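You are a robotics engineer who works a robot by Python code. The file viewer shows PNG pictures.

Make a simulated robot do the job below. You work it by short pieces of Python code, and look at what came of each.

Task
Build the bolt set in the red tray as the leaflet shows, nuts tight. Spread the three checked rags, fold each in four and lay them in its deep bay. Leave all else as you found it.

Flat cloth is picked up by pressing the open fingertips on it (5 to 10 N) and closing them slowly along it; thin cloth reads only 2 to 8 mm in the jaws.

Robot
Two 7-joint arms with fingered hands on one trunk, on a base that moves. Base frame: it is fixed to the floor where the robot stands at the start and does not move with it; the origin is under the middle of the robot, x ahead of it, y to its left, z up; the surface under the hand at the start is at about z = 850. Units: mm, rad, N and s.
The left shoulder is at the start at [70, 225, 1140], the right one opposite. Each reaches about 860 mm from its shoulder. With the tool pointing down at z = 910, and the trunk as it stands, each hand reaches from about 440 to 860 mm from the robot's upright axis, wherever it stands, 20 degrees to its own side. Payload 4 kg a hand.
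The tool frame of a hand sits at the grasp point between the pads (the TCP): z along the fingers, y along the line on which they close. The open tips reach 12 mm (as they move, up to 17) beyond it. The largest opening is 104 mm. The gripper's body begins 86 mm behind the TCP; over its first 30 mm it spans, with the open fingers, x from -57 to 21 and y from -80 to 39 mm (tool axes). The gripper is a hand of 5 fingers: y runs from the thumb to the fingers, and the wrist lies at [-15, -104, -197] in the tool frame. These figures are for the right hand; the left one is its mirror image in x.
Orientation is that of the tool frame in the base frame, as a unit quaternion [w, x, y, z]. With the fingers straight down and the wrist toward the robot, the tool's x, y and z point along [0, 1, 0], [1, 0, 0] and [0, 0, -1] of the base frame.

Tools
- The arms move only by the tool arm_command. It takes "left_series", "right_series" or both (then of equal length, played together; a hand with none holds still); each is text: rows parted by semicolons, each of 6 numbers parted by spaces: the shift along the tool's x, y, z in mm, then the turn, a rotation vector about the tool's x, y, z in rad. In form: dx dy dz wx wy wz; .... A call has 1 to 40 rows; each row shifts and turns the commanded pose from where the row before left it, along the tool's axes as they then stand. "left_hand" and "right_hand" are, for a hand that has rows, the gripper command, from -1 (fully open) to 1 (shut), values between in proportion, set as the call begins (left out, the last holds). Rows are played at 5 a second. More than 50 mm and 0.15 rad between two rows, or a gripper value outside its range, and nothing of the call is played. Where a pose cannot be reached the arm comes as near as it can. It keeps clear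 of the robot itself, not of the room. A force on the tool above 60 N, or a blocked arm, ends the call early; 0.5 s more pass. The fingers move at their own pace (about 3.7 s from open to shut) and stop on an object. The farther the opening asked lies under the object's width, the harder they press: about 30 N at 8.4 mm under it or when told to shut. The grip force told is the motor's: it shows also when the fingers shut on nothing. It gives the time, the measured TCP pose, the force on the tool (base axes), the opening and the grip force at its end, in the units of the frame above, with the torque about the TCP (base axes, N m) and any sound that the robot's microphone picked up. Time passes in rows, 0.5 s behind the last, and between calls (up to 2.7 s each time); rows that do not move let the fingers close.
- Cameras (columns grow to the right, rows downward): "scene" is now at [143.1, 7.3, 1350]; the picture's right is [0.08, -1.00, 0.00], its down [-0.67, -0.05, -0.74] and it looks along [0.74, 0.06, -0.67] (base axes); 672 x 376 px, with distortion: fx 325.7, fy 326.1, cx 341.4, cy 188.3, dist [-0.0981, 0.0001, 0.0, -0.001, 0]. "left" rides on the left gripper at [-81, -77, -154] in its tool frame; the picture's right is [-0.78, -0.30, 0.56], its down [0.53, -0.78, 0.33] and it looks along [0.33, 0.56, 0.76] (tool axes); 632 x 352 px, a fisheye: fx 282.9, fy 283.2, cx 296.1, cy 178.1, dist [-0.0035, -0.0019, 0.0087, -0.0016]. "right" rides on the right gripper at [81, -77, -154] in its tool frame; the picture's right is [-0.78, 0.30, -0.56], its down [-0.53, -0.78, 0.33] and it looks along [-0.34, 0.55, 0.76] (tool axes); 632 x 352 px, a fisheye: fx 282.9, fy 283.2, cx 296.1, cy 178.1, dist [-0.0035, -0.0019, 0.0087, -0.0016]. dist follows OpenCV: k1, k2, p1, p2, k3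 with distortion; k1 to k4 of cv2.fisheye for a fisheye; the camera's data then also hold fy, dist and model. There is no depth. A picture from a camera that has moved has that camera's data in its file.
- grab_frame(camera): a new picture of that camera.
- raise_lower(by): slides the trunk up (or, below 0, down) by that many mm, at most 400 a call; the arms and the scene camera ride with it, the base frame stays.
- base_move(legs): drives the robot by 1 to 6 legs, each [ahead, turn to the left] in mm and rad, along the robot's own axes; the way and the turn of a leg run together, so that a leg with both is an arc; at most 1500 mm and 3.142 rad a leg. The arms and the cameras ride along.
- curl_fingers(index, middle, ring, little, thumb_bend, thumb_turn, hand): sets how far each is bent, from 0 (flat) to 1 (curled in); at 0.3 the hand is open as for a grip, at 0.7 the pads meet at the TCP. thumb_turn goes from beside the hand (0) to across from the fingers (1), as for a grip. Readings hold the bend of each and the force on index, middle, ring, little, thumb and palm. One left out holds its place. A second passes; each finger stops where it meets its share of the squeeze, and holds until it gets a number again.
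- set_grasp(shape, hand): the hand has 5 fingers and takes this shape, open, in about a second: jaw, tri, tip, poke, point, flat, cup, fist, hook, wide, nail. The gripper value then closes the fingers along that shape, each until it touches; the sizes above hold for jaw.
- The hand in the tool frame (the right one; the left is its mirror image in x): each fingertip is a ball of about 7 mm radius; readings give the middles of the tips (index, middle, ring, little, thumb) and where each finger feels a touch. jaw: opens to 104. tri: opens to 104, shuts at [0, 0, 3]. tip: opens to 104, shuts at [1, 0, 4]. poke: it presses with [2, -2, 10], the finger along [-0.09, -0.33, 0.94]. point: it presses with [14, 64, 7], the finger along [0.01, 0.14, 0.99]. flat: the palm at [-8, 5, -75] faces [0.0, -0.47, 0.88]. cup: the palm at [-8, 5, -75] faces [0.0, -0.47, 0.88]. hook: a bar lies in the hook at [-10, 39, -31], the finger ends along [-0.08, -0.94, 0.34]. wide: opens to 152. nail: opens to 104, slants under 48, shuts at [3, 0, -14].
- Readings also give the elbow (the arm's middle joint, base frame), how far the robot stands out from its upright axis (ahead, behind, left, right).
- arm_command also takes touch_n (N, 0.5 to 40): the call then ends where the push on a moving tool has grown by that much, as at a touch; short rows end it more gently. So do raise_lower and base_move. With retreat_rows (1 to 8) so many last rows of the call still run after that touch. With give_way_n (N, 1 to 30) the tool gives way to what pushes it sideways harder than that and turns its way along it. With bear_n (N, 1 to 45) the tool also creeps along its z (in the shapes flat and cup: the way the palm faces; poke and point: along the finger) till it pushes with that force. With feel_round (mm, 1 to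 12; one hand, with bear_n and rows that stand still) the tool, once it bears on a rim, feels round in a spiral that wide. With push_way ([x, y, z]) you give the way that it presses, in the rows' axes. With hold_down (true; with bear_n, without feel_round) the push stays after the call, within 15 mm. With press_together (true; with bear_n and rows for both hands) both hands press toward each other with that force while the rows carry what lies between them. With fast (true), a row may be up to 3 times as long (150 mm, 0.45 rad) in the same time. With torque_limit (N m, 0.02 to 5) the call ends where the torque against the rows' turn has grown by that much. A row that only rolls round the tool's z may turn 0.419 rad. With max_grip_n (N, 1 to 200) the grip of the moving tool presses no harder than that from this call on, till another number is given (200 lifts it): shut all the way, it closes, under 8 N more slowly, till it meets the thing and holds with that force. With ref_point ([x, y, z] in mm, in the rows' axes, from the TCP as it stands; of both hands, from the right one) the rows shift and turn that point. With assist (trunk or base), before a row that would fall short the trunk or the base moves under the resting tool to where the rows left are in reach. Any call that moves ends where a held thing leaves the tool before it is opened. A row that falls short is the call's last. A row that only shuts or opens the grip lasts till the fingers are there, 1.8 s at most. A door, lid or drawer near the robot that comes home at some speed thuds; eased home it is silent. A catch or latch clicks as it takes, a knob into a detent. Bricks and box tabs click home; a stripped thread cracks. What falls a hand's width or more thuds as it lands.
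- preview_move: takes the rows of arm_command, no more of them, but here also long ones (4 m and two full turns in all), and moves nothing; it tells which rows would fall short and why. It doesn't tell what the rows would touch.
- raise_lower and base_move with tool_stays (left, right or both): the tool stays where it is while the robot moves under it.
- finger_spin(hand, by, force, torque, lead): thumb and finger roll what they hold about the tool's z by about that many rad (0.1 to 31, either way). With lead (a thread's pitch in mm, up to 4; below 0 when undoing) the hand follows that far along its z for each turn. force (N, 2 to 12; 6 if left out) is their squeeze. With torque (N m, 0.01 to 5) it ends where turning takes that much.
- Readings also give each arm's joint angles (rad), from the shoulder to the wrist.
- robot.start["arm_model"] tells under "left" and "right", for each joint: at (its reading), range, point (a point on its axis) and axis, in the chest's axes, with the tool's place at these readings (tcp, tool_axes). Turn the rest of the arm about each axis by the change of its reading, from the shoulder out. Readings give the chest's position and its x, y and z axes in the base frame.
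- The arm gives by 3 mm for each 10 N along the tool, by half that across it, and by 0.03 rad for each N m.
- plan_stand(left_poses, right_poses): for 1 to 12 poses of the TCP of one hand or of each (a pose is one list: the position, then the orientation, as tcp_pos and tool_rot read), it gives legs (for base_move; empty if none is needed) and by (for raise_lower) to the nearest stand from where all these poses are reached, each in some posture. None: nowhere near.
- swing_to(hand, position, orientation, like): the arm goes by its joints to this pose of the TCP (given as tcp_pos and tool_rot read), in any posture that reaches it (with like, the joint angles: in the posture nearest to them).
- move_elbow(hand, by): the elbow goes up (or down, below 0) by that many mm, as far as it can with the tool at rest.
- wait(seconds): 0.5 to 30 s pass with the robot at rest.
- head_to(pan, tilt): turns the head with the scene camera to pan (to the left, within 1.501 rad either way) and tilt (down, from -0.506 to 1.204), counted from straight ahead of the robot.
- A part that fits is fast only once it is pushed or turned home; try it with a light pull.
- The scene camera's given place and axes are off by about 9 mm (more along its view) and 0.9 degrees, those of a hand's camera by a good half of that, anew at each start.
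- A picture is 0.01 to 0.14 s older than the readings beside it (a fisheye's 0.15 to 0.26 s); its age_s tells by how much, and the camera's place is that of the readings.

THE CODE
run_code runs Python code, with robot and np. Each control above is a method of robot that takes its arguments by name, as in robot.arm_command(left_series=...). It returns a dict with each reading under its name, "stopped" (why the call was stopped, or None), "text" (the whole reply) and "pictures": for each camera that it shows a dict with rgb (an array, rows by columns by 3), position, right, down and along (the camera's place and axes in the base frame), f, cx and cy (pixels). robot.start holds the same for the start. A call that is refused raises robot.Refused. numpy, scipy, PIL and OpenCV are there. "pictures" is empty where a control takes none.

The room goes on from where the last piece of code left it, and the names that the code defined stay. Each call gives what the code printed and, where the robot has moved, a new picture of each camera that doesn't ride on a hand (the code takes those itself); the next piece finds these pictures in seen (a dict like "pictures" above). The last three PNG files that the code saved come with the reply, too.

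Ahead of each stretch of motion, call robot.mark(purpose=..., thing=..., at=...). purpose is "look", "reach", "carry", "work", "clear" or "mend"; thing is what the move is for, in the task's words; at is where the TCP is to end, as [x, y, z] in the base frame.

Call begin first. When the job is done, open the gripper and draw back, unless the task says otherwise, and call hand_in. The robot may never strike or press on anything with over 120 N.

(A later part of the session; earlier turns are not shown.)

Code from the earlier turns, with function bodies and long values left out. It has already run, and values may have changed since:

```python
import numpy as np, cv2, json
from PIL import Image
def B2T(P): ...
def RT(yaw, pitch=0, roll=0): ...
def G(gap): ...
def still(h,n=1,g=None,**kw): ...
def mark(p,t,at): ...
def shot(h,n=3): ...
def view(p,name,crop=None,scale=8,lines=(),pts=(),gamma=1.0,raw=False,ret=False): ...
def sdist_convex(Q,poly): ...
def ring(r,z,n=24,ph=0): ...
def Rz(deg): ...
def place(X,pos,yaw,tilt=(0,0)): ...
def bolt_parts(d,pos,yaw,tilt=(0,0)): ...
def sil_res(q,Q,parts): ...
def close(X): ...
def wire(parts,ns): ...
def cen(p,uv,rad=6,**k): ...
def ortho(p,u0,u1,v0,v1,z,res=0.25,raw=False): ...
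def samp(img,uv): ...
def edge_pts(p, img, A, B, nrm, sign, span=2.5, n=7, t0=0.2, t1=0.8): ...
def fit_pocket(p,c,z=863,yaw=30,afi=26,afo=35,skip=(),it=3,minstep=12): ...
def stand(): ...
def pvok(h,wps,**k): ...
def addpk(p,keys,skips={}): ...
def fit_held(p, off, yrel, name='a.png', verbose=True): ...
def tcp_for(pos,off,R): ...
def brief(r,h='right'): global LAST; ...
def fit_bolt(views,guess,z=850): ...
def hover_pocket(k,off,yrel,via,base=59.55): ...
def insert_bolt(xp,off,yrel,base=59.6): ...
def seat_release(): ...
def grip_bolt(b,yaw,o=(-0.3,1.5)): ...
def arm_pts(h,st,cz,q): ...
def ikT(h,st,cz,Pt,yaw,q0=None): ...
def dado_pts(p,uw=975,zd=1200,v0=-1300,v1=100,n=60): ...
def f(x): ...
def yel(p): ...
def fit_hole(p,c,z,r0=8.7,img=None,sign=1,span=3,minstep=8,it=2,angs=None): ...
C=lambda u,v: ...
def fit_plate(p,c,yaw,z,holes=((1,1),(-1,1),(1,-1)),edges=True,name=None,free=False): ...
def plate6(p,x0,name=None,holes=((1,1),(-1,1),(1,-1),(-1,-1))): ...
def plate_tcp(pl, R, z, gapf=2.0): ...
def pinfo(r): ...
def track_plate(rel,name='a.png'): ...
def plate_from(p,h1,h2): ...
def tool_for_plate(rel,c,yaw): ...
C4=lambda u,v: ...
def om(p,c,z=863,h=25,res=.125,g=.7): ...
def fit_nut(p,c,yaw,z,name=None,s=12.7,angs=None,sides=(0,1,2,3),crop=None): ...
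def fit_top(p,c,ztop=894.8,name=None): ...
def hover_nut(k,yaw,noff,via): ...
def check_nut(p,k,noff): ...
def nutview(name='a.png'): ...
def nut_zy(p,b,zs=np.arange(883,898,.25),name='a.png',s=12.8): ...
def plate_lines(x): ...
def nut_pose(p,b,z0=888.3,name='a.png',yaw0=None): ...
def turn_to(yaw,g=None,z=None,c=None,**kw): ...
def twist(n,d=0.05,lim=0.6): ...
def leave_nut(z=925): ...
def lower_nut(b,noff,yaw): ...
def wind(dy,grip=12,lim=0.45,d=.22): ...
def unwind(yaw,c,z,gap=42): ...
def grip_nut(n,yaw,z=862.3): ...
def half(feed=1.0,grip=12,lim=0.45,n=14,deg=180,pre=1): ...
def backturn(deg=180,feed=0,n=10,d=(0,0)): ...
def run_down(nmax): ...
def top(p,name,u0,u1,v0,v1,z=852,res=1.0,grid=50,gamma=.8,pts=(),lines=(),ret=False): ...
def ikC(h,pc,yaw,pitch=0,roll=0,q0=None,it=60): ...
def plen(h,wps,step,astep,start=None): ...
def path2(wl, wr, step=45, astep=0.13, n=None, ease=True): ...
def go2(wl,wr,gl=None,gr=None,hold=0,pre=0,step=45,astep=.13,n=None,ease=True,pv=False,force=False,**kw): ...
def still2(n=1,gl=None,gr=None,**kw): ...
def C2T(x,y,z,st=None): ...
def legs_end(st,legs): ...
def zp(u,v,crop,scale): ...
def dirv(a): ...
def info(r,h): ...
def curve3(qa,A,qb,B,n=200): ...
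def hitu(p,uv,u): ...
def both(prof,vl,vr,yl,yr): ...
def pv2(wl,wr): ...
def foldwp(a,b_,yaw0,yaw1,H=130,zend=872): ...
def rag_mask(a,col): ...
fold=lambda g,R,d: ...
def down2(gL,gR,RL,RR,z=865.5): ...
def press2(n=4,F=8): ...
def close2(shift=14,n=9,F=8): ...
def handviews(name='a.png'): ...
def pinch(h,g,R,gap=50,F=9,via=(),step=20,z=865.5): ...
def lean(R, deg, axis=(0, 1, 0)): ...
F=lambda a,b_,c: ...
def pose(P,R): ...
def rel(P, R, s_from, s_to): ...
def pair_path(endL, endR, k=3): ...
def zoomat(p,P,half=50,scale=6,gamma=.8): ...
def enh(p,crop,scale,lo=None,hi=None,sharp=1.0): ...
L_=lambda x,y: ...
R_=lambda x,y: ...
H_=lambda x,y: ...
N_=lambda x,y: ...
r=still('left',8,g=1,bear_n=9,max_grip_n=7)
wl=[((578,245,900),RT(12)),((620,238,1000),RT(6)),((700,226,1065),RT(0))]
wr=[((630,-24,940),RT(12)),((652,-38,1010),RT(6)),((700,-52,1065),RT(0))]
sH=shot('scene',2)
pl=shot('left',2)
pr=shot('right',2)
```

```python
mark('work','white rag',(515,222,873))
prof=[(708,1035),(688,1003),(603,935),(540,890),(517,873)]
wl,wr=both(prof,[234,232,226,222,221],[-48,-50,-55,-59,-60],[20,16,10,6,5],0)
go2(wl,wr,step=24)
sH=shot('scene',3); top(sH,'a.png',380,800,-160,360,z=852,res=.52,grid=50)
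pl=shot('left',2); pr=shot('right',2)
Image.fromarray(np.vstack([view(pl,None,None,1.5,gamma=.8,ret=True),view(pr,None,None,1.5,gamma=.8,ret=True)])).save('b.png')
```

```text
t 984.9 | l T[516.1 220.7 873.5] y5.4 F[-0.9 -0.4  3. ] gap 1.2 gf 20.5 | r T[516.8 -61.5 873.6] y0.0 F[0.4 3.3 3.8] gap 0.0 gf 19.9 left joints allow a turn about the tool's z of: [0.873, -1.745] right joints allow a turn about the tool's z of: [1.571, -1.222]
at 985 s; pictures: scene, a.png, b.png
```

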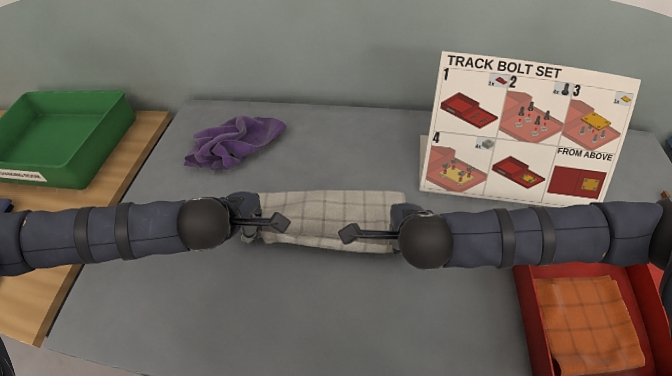

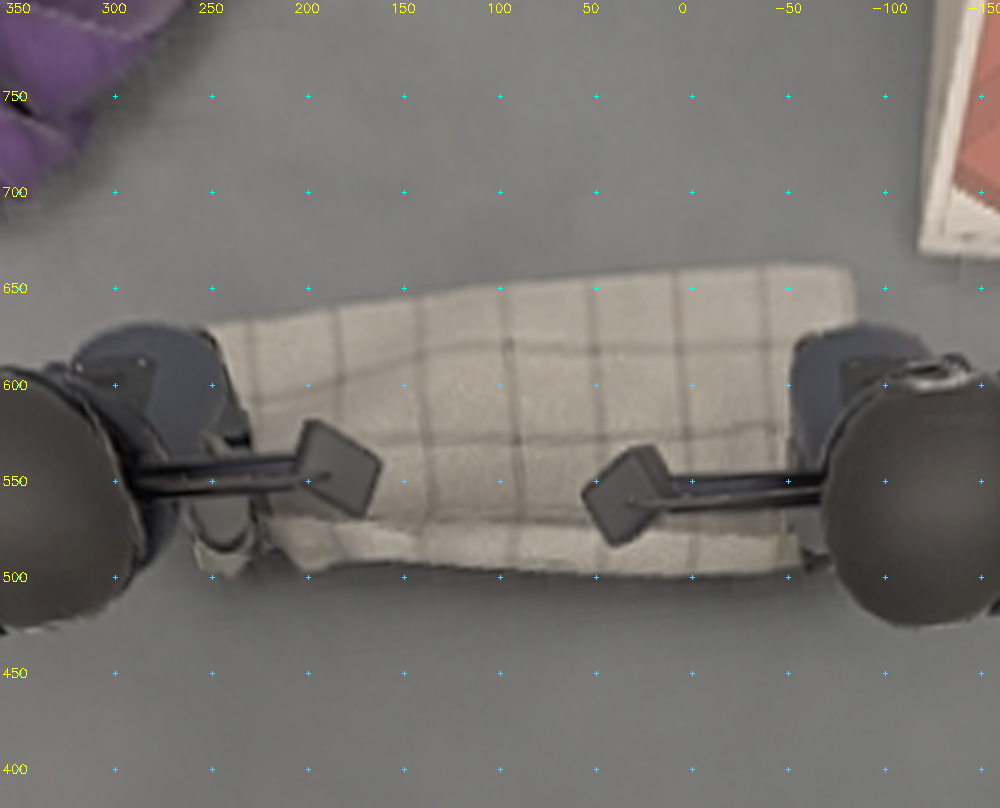

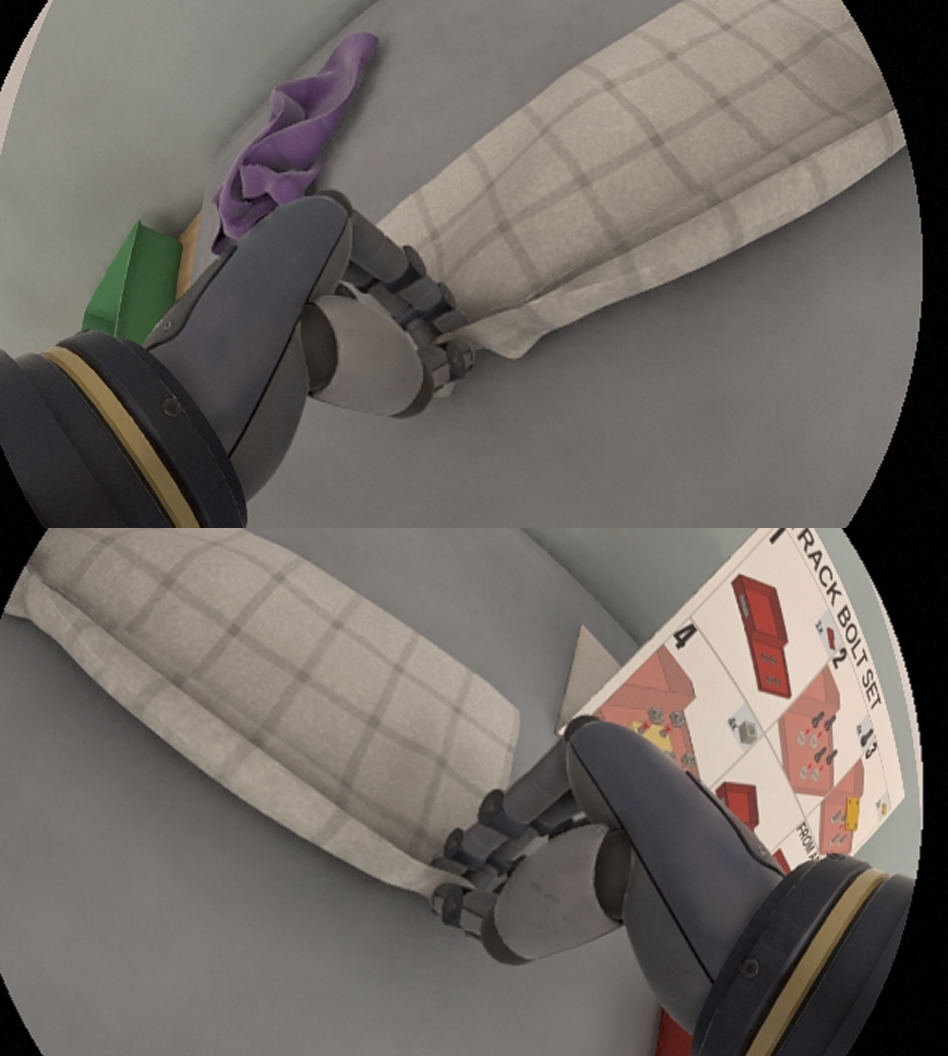

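```python
mark('clear','white rag',(470,221,915))
wl,wr=both([(497,874),(472,880),(462,915)],221,-60,5,0)
go2(wl,wr,gl=G(50),gr=G(50),n=9,pre=1)
sH=shot('scene',3); pl=shot('left',3); pr=shot('right',3)
a=top(pl,None,430,720,60,300,z=854,res=.45,grid=25,ret=True); b=top(pr,None,430,720,-120,120,z=854,res=.45,grid=25,ret=True)
Image.fromarray(np.hstack([a,b])).save('a.png')
Image.fromarray(np.vstack([view(pl,None,None,1.5,gamma=.8,ret=True),view(pr,None,None,1.5,gamma=.8,ret=True)])).save('b.png')
```

```text
t 988.2 | l T[462.8 221.1 914.8] y4.9 F[-0.1 -0.6  0.6] gap 48.3 gf 0.1 | r T[462.  -60.6 914.2] y-0.1 F[ 0.9  2.4 -0.9] gap 47.4 gf 0.1 left joints allow a turn about the tool's z of: [4.363, -1.396] right joints allow a turn about the tool's z of: [1.222, -1.396]
at 988 s; pictures: scene, a.png, b.png
```

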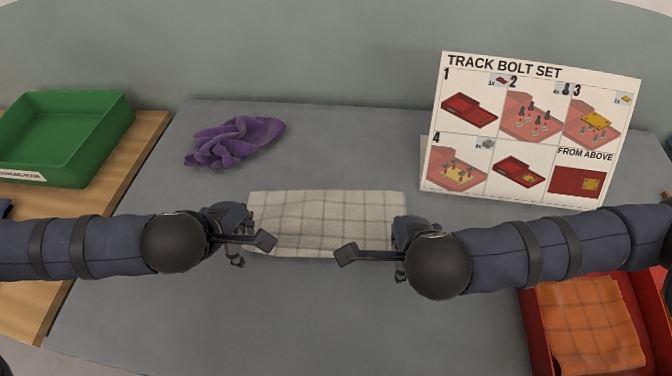

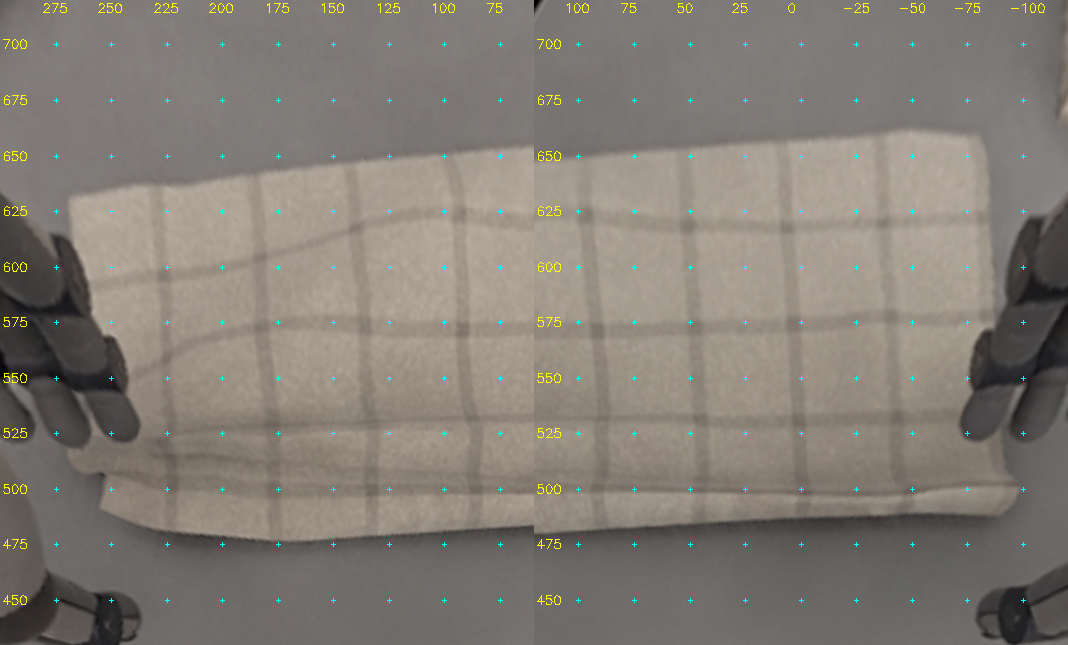

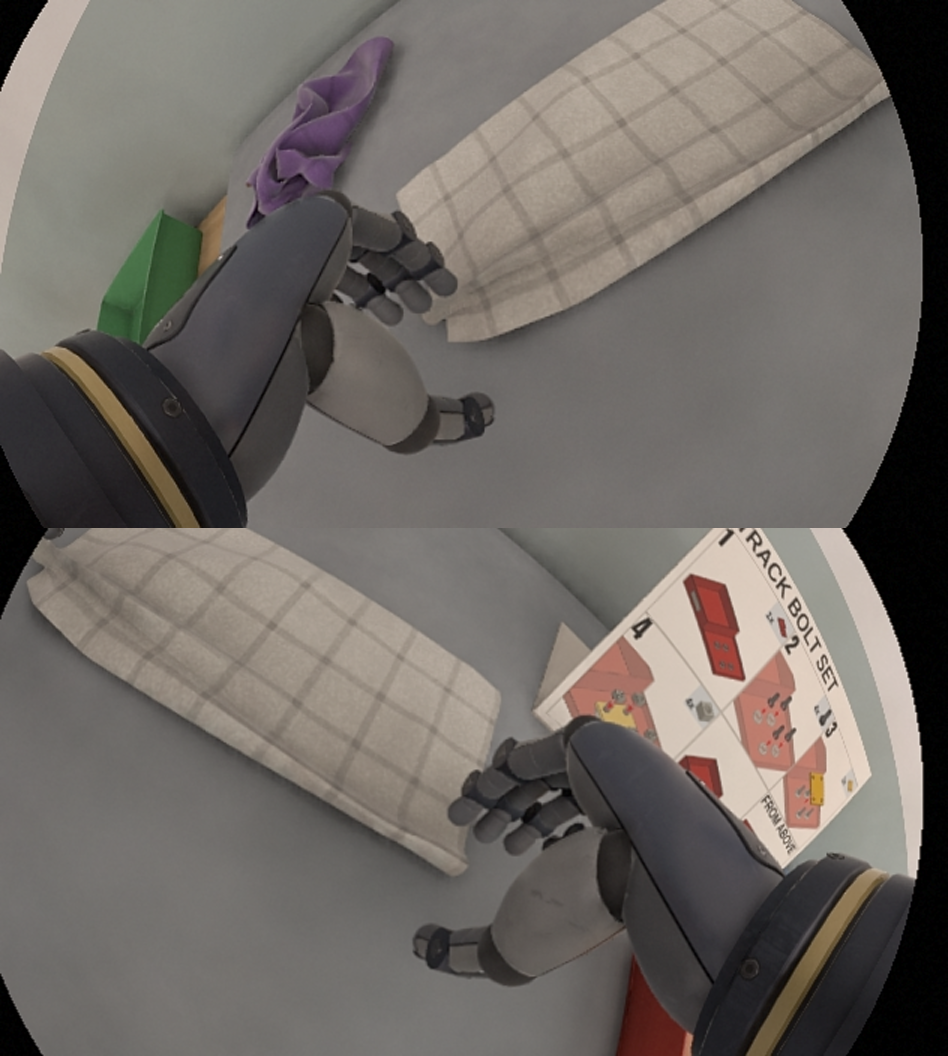

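```python
sH=shot('scene',12); pl=shot('left',10); pr=shot('right',10)
print([B2T(p['position']) for p in (sH,pl,pr)])
ims=[top(p,None,460,690,-110,290,z=853,res=.36,grid=25,ret=True,gamma=1) for p in (pl,pr,sH)]
def stretch(i):
    g=i.astype(float); m=np.median(g[250:450,400:800],axis=(0,1)); return np.clip((g/m-.55)*380,0,255).astype(np.uint8)
Image.fromarray(stretch(ims[0])).save('a.png'); Image.fromarray(stretch(ims[1])).save('b.png'); Image.fromarray(stretch(ims[2])).save('c.png')
```

```text
[array([ 194.35,    6.57, 1457.1 ]), array([ 393.09,  134.51, 1068.3 ]), array([ 384.61,   19.94, 1068.7 ])]
at 988 s; pictures: a.png, b.png, c.png
```

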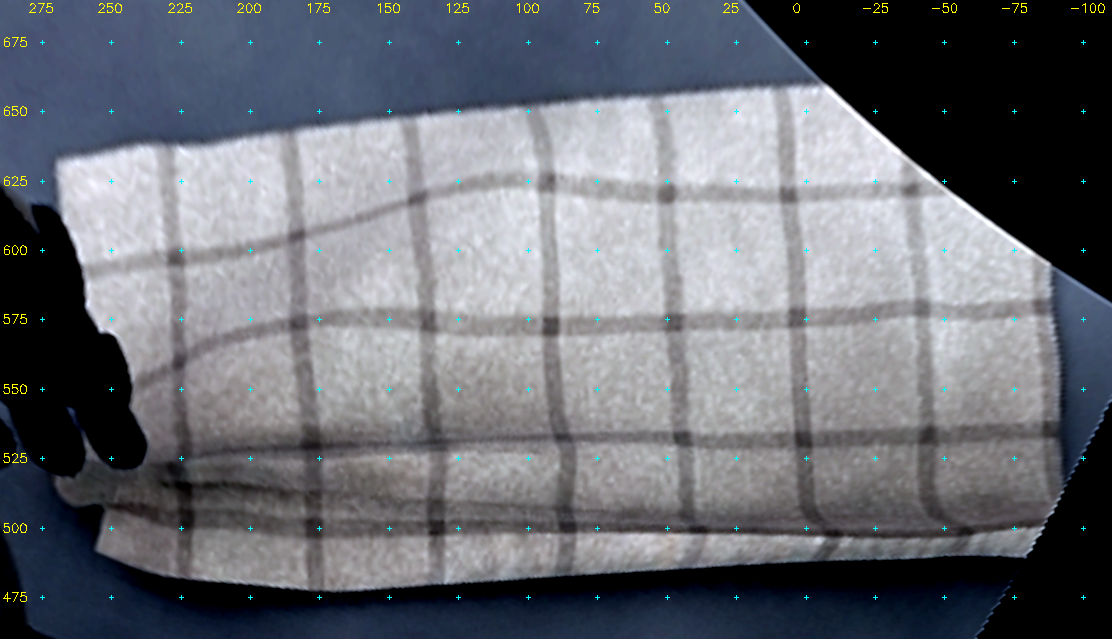

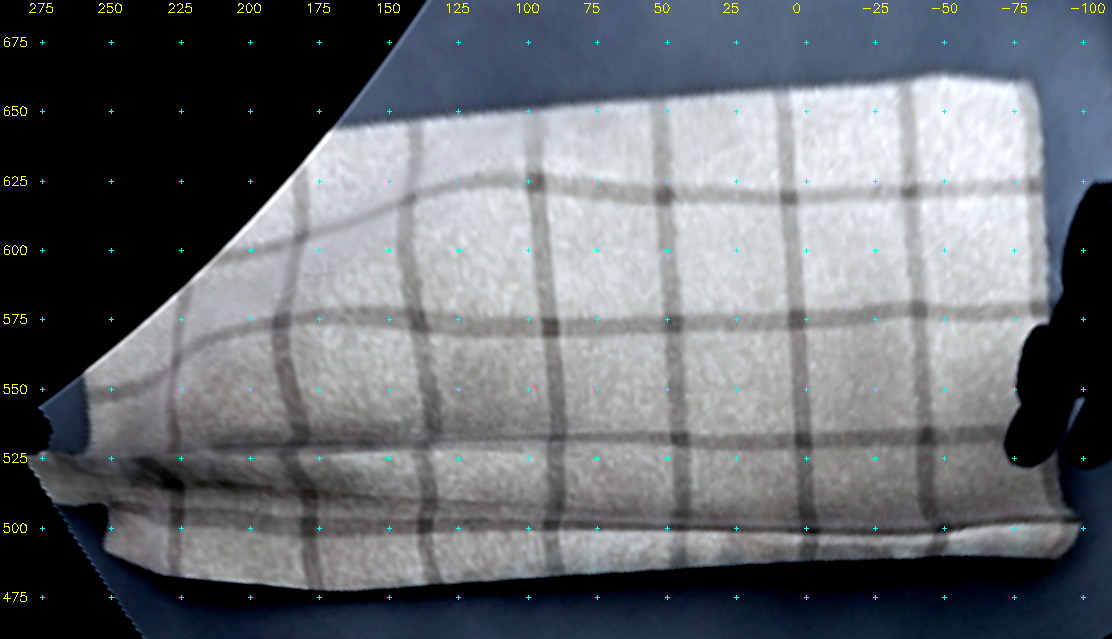

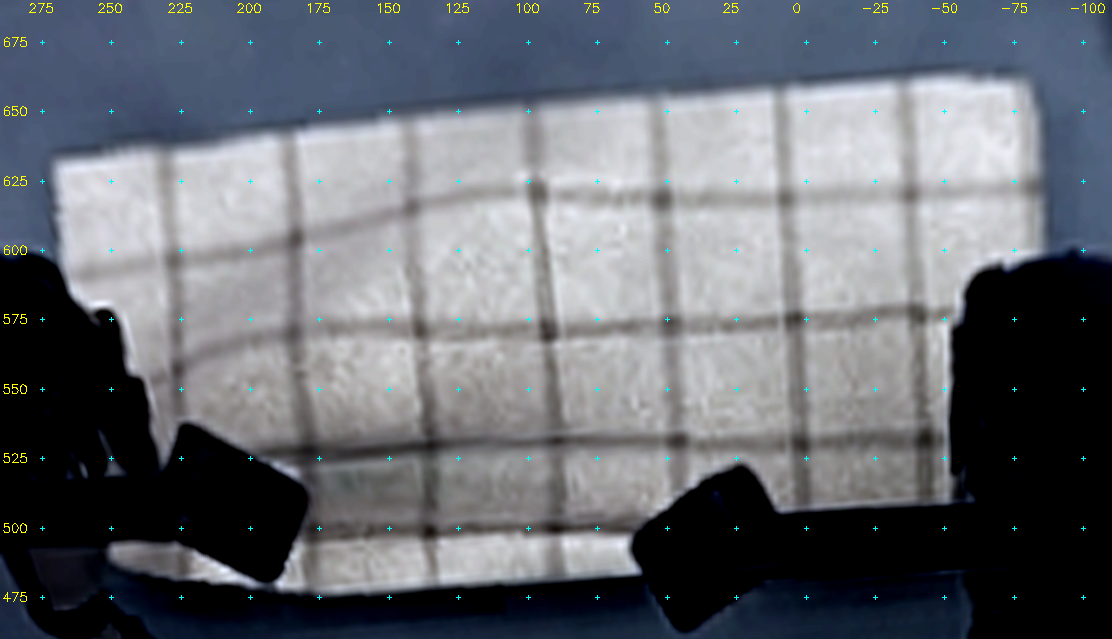

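```python
mark('mend','white rag',(497,238,865))
RL=RT(3,.6); RR=RT(2,.6)
go2([((496,238,897),RL)],[((494,-70,897),RR)],gl=G(46),gr=G(38),step=14)
pl2=shot('left',6); pr2=shot('right',6)
Image.fromarray(np.hstack([view(pl2,None,(250,150,400,300),5,gamma=.65,ret=True),view(pr2,None,(192,150,342,300),5,gamma=.65,ret=True)])).save('a.png')
ims=[top(p,None,450,590,170,310,z=853,res=.28,grid=20,ret=True) for p in (pl,pl2,pr)]
Image.fromarray(np.hstack(ims)).save('b.png')
ims=[top(p,None,450,590,-130,10,z=853,res=.28,grid=20,ret=True) for p in (pr,pr2,pl)]
Image.fromarray(np.hstack(ims)).save('c.png')
print(B2T(pl2['position']),B2T(pr2['position']))
```

```text
t 989.5 | l T[495.7 238.2 897.1] y2.9 F[-0.4  0.4  1.1] gap 45.6 gf 0.1 | r T[494.8 -70.  897.1] y2.2 F[-1.1  1.4  1.2] gap 37.6 gf 0.1 left joints allow a turn about the tool's z of: [0.873, -1.745] right joints allow a turn about the tool's z of: [1.396, -1.222]
[ 421.87  153.98 1050.1 ] [ 412.22    7.67 1050.4 ]
at 990 s; pictures: scene, a.png, b.png, c.png
```

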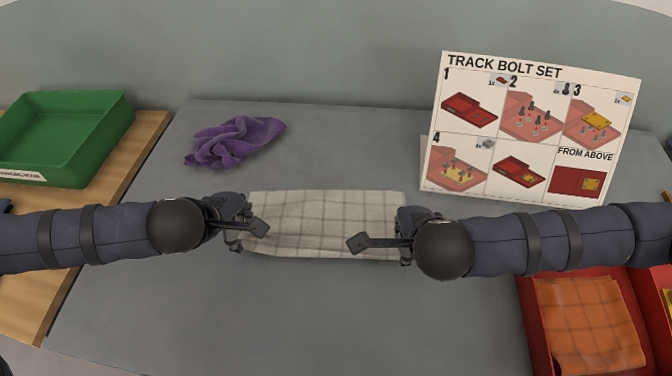

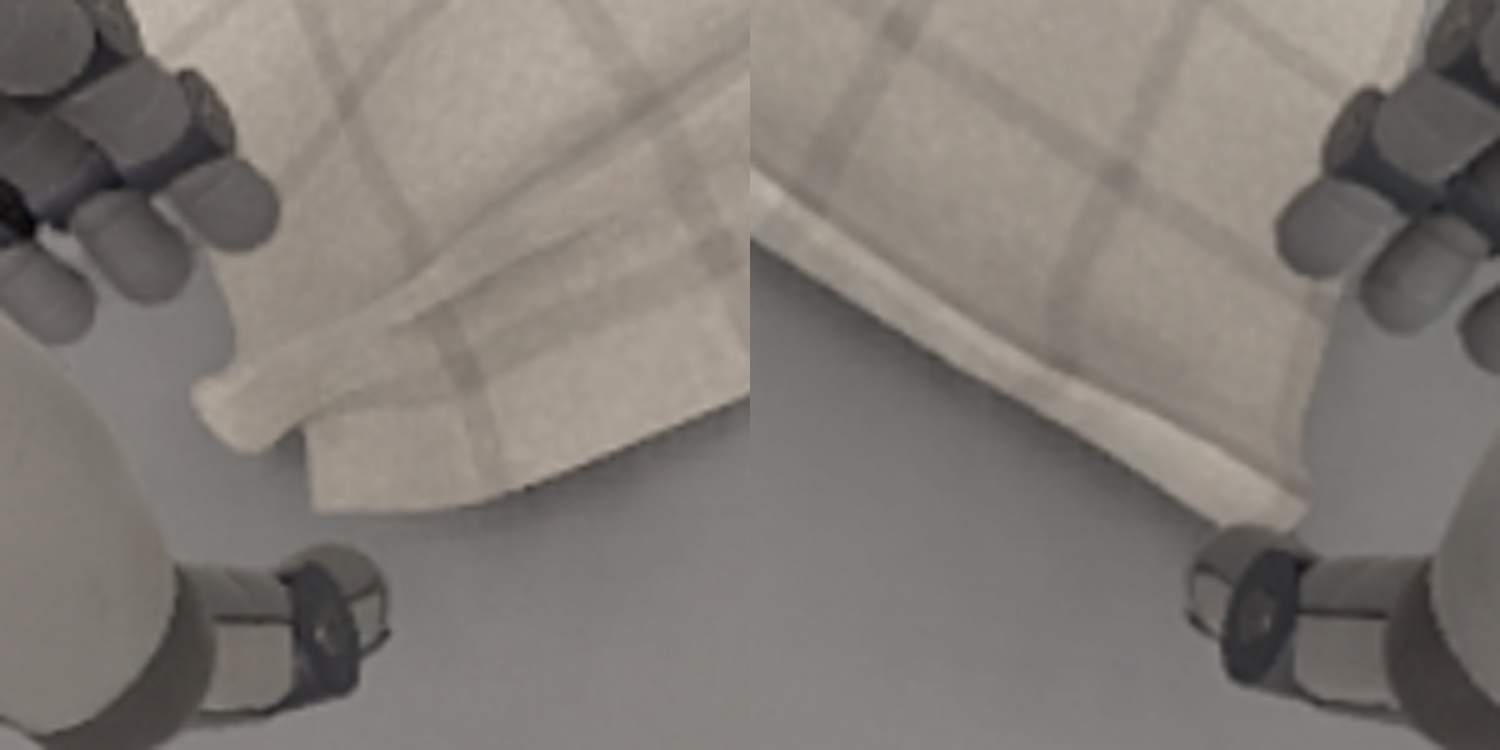

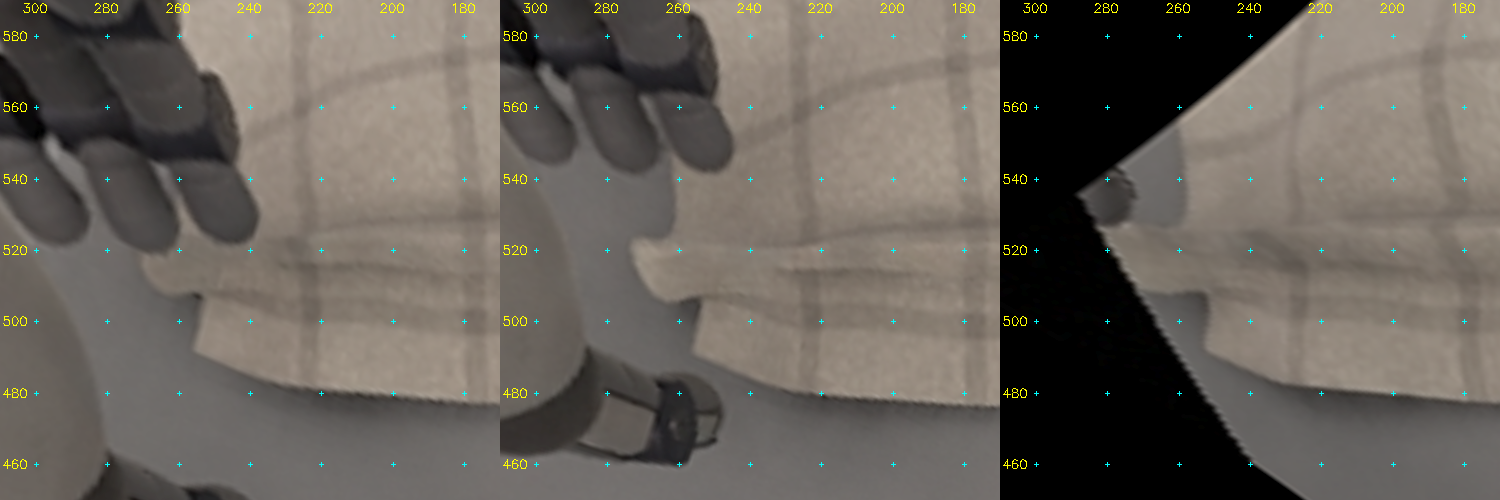

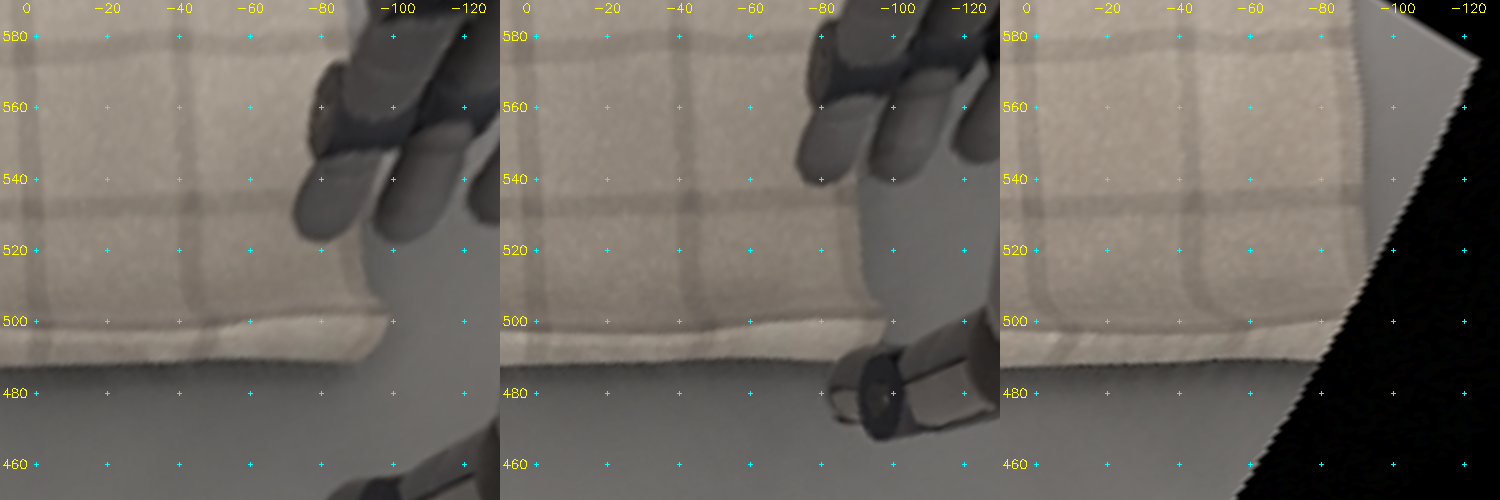

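```python
gL=(622,-47); gR=(513,-49); RL=RT(-87,.7); RR=RT(88,.7)
mark('mend','white rag',(gL[0],gL[1],865))
wl=[((540,200,925),RT(-25)),((610,80,935),RT(-70)),((gL[0],gL[1]+15,910),RL),((gL[0],gL[1],893),RL)]
wr=[((494,-72,922),RT(30)),((503,-70,925),RT(72)),((gR[0],gR[1]-3,910),RR),((gR[0],gR[1],893),RR)]
print(pv2(wl+[((gL[0],gL[1],858),RL),((gL[0],60,1100),RL),((gL[0]-15,200,1200),RL),((gL[0]-15,190,1150),RL),((gL[0]-15,-70,872),RL)],wr+[((gR[0],gR[1],858),RR),((gR[0],60,1100),RR),((gR[0]-15,200,1200),RR),((gR[0]-15,190,1150),RR),((gR[0]-15,-70,872),RR)]))
go2(wl,wr,gl=G(50),gr=G(50),step=32,astep=.14)
pl=shot('left',4); pr=shot('right',4)
Image.fromarray(np.hstack([view(pl,None,(230,120,420,310),4,gamma=.65,ret=True),view(pr,None,(172,120,362,310),4,gamma=.65,ret=True)])).save('a.png')
ims=[top(p,None,470,690,-130,60,z=854,res=.32,grid=20,ret=True,pts=[gL,gR]) for p in (pl,pr)]
Image.fromarray(np.hstack(ims)).save('b.png')
```

```text
every row is in reach
t 993.0 | l T[622.  -47.  892.4] y-86.8 F[-0.4  0.5  1.7] gap 48.3 gf 0.0 | r T[511.6 -48.3 892.3] y88.2 F[1.  1.1 1.2] gap 49.1 gf 0.0 left joints allow a turn about the tool's z of: [0.873, -0.349] right joints allow a turn about the tool's z of: [0.0, -1.571]
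at 993 s; pictures: scene, a.png, b.png
```

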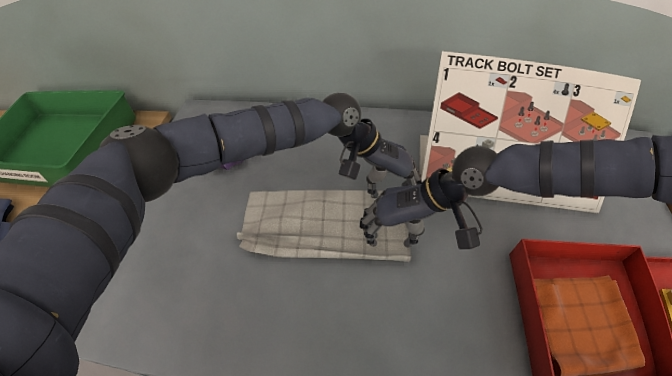

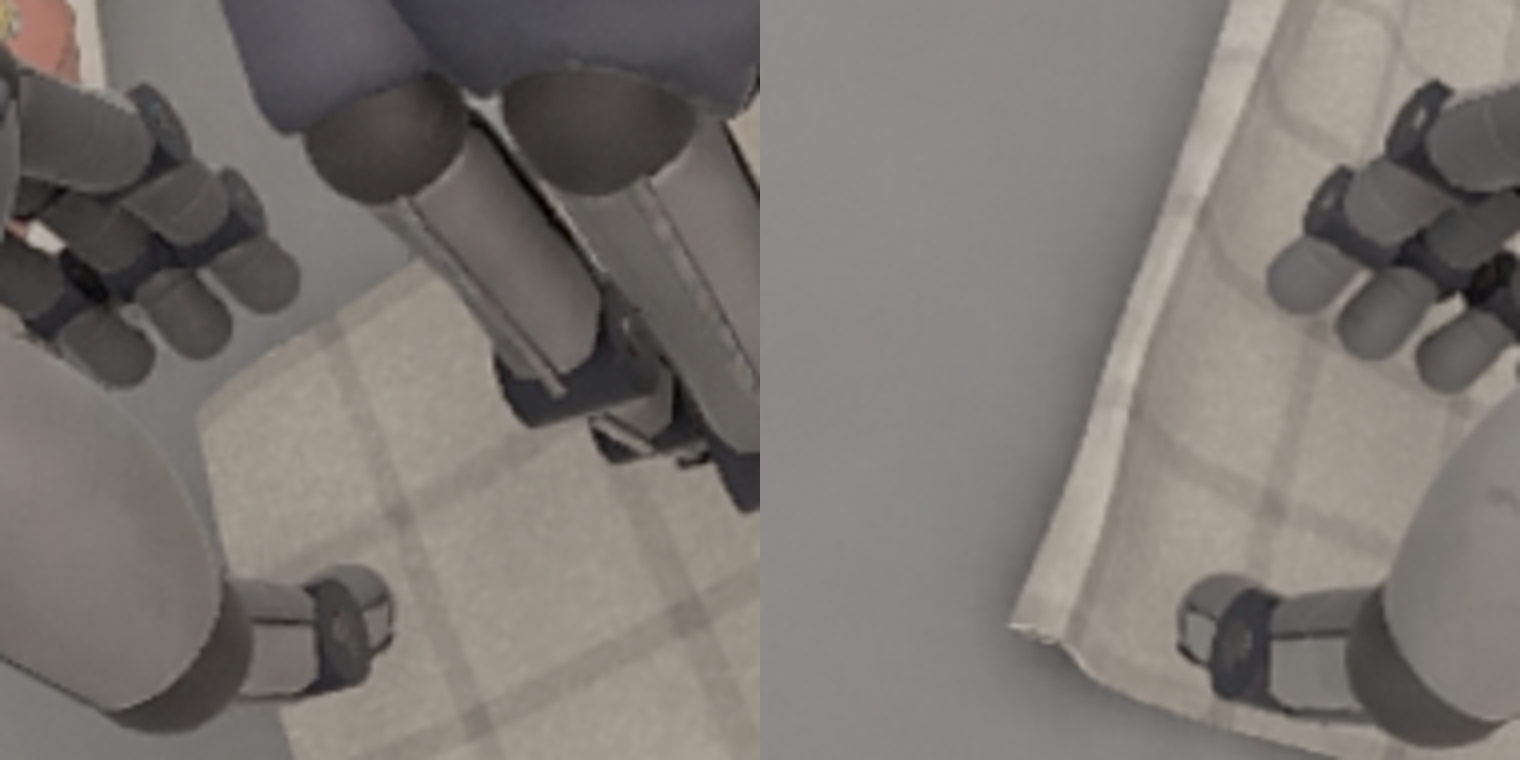

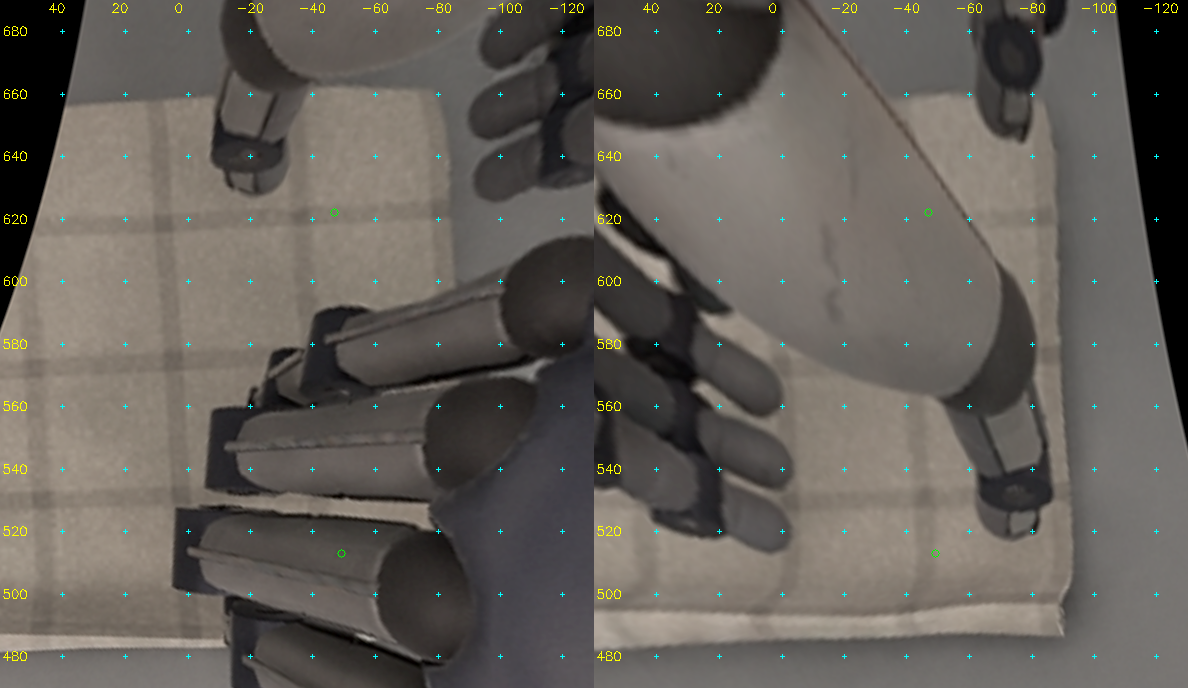

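```python
gL=(622,-42); gR=(514,-48)
down2(gL,gR,RL,RR,z=868)
press2(5,9)
r=still2(8,gl=1,gr=1,bear_n=9,max_grip_n=7); info(r,'left'); info(r,'right')
pl,pr=handviews('a.png')
sH=shot('scene',3); top(sH,'b.png',420,740,-160,320,z=852,res=.5,grid=50)
```

```text
t 993.9 | l T[621.7 -42.7 867.9] y-87.3 F[-0.2 -0.6  2.5] gap 48.3 gf 0.0 | r T[514.4 -48.4 868.1] y88.1 F[0.6 1.7 1. ] gap 49.1 gf 0.2 left joints allow a turn about the tool's z of: [0.698, -0.349] right joints allow a turn about the tool's z of: [0.0, -1.571]
t 995.2 | l T[621.5 -42.8 863.3] y-87.2 F[-0.6  0.9  8. ] gap 49.3 gf 0.1 | r T[514.6 -47.6 864.2] y88.0 F[0.1 0.8 9.7] gap 50.0 gf 0.0 left joints allow a turn about the tool's z of: [0.698, -0.349] right joints allow a turn about the tool's z of: [0.0, -1.571]
t 999.3 | l T[621.7 -43.9 863.7] y-87.2 F[-0.5 -0.6  8.5] gap 6.0 gf 6.7 | r T[515.4 -47.2 864.9] y88.1 F[ 2.5  2.1 10. ] gap 0.0 gf 6.9 left joints allow a turn about the tool's z of: [0.698, -0.349] right joints allow a turn about the tool's z of: [0.0, -1.571]
   left [[-7.5, 8.0, 4.0], [10.6, 5.3, 2.1], [-0.1, -11.9, 2.2]] [0.1, 0.1, 0.1, 0.1, 0.0, 0.0] [-0.69, -0.59, 8.99]
   right [[6.0, 2.0, 4.7], [-10.5, 2.9, 4.1], [-0.5, -13.9, 4.0]] [0.0, 0.0, 0.0, 0.1, 0.0, 0.1] [2.09, 2.22, 8.69]
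at 999 s; pictures: scene, a.png, b.png
```

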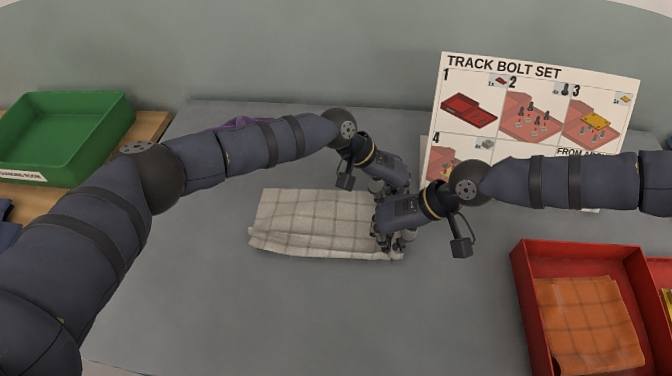

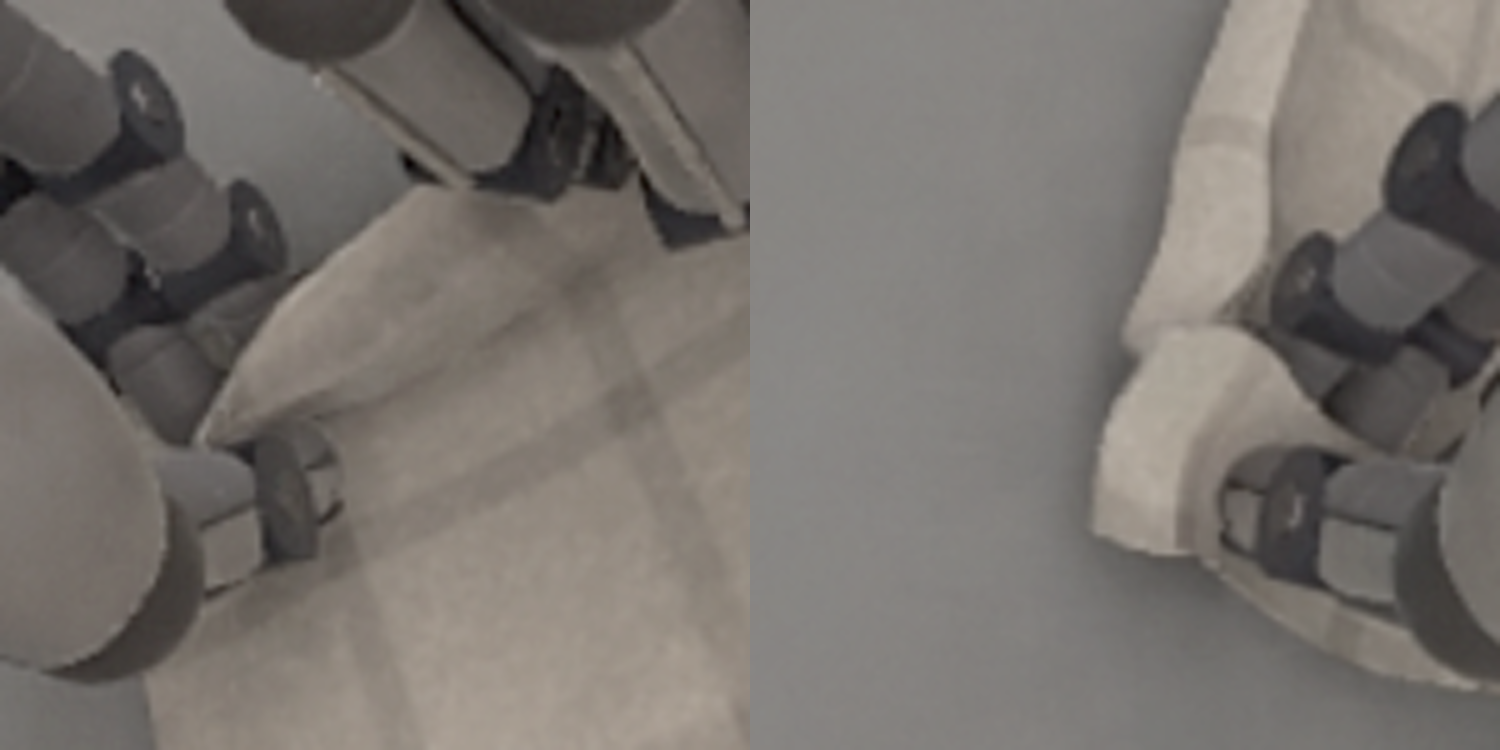

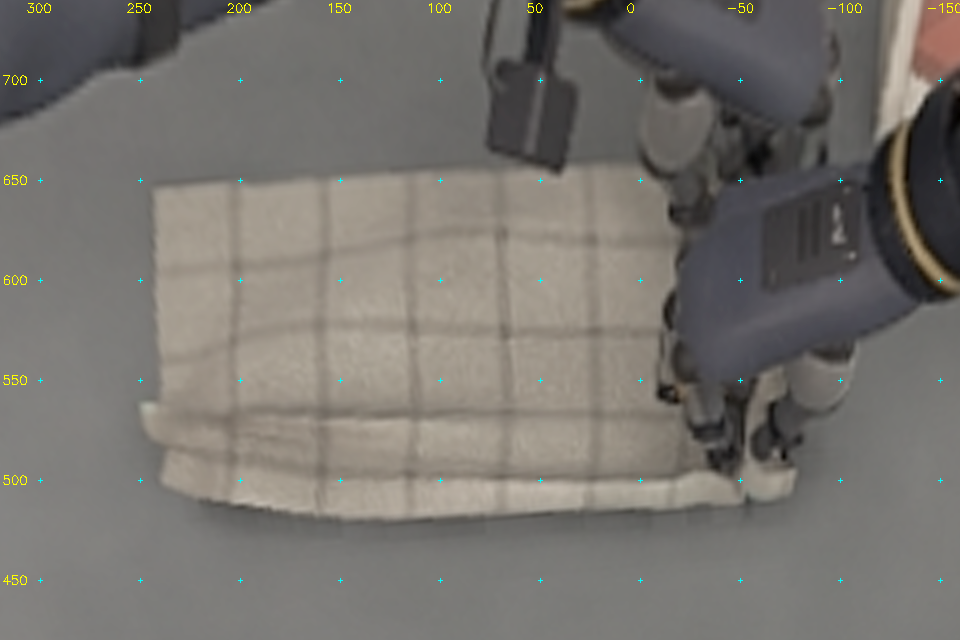

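```python
mark('mend','white rag',(607,195,1205))
pts=[(0,-40,900),(-3,10,1020),(-10,110,1160),(-15,190,1208)]
wl=[((622+d,v,z),RT(-88)) for d,v,z in pts]; wr=[((514+d,v-4,z),RT(87)) for d,v,z in pts]
go2(wl,wr,gl=1,gr=1,pre=1,max_grip_n=20,step=32,hold=3)
sH=shot('scene',2); view(sH,'a.png',None,2)
pl=shot('left',2); pr=shot('right',2)
Image.fromarray(np.vstack([view(pl,None,None,1.5,gamma=.8,ret=True),view(pr,None,None,1.5,gamma=.8,ret=True)])).save('b.png')
```

```text
t 1003.6 | l T[ 607.6  189.3 1205.6] y-88.2 F[-0.9  0.6 -0.1] gap 0.0 gf 20.3 | r T[ 502.2  187.5 1201.8] y86.7 F[ 0.5  1.  -0.3] gap 0.0 gf 20.1 left joints allow a turn about the tool's z of: [1.396, -1.571] right joints allow a turn about the tool's z of: [1.047, -1.047]
at 1004 s; pictures: scene, a.png, b.png
```

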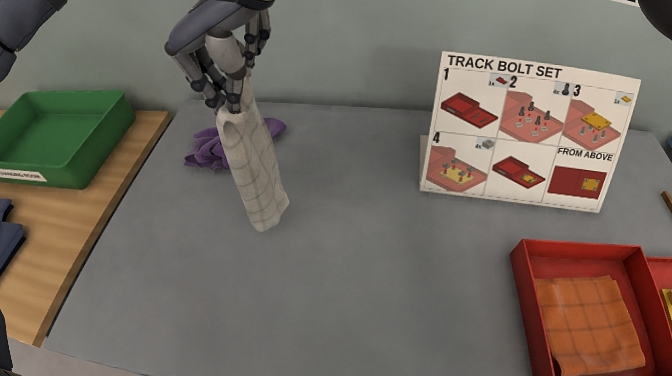

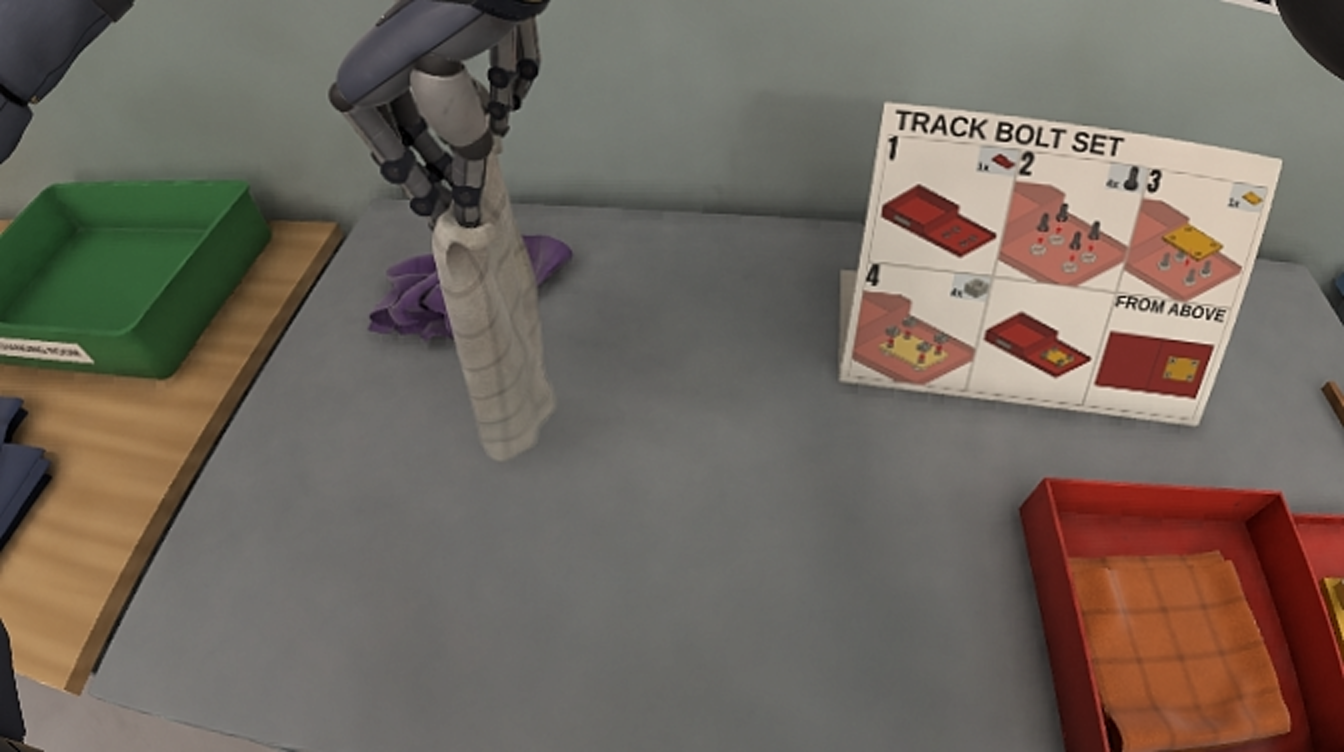

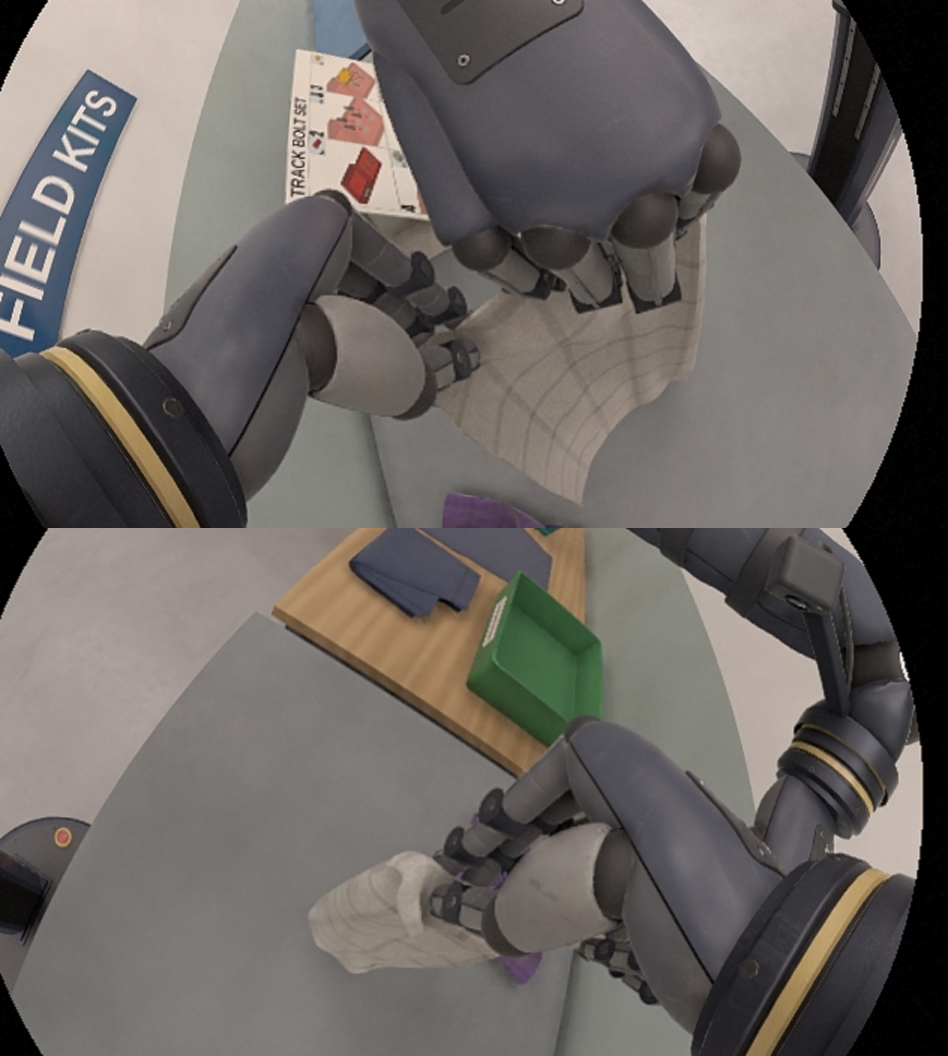

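```python
sH=shot('scene',6); pl=shot('left',5); pr=shot('right',5)
Image.fromarray(enh(sH,(195,60,315,245),5.5,sharp=.8)).save('a.png')
Image.fromarray(enh(pr,(190,200,370,320),6,sharp=.8)).save('b.png')
Image.fromarray(enh(pl,(280,130,500,350),4.5,sharp=.8)).save('c.png')
print([B2T(p['position']) for p in (sH,pl,pr)])
```

```text
[array([ 194.35,    6.57, 1457.9 ]), array([ 523.57,  264.08, 1359.  ]), array([ 417.57,  115.64, 1357.5 ])]
at 1007 s; pictures: a.png, b.png, c.png
```

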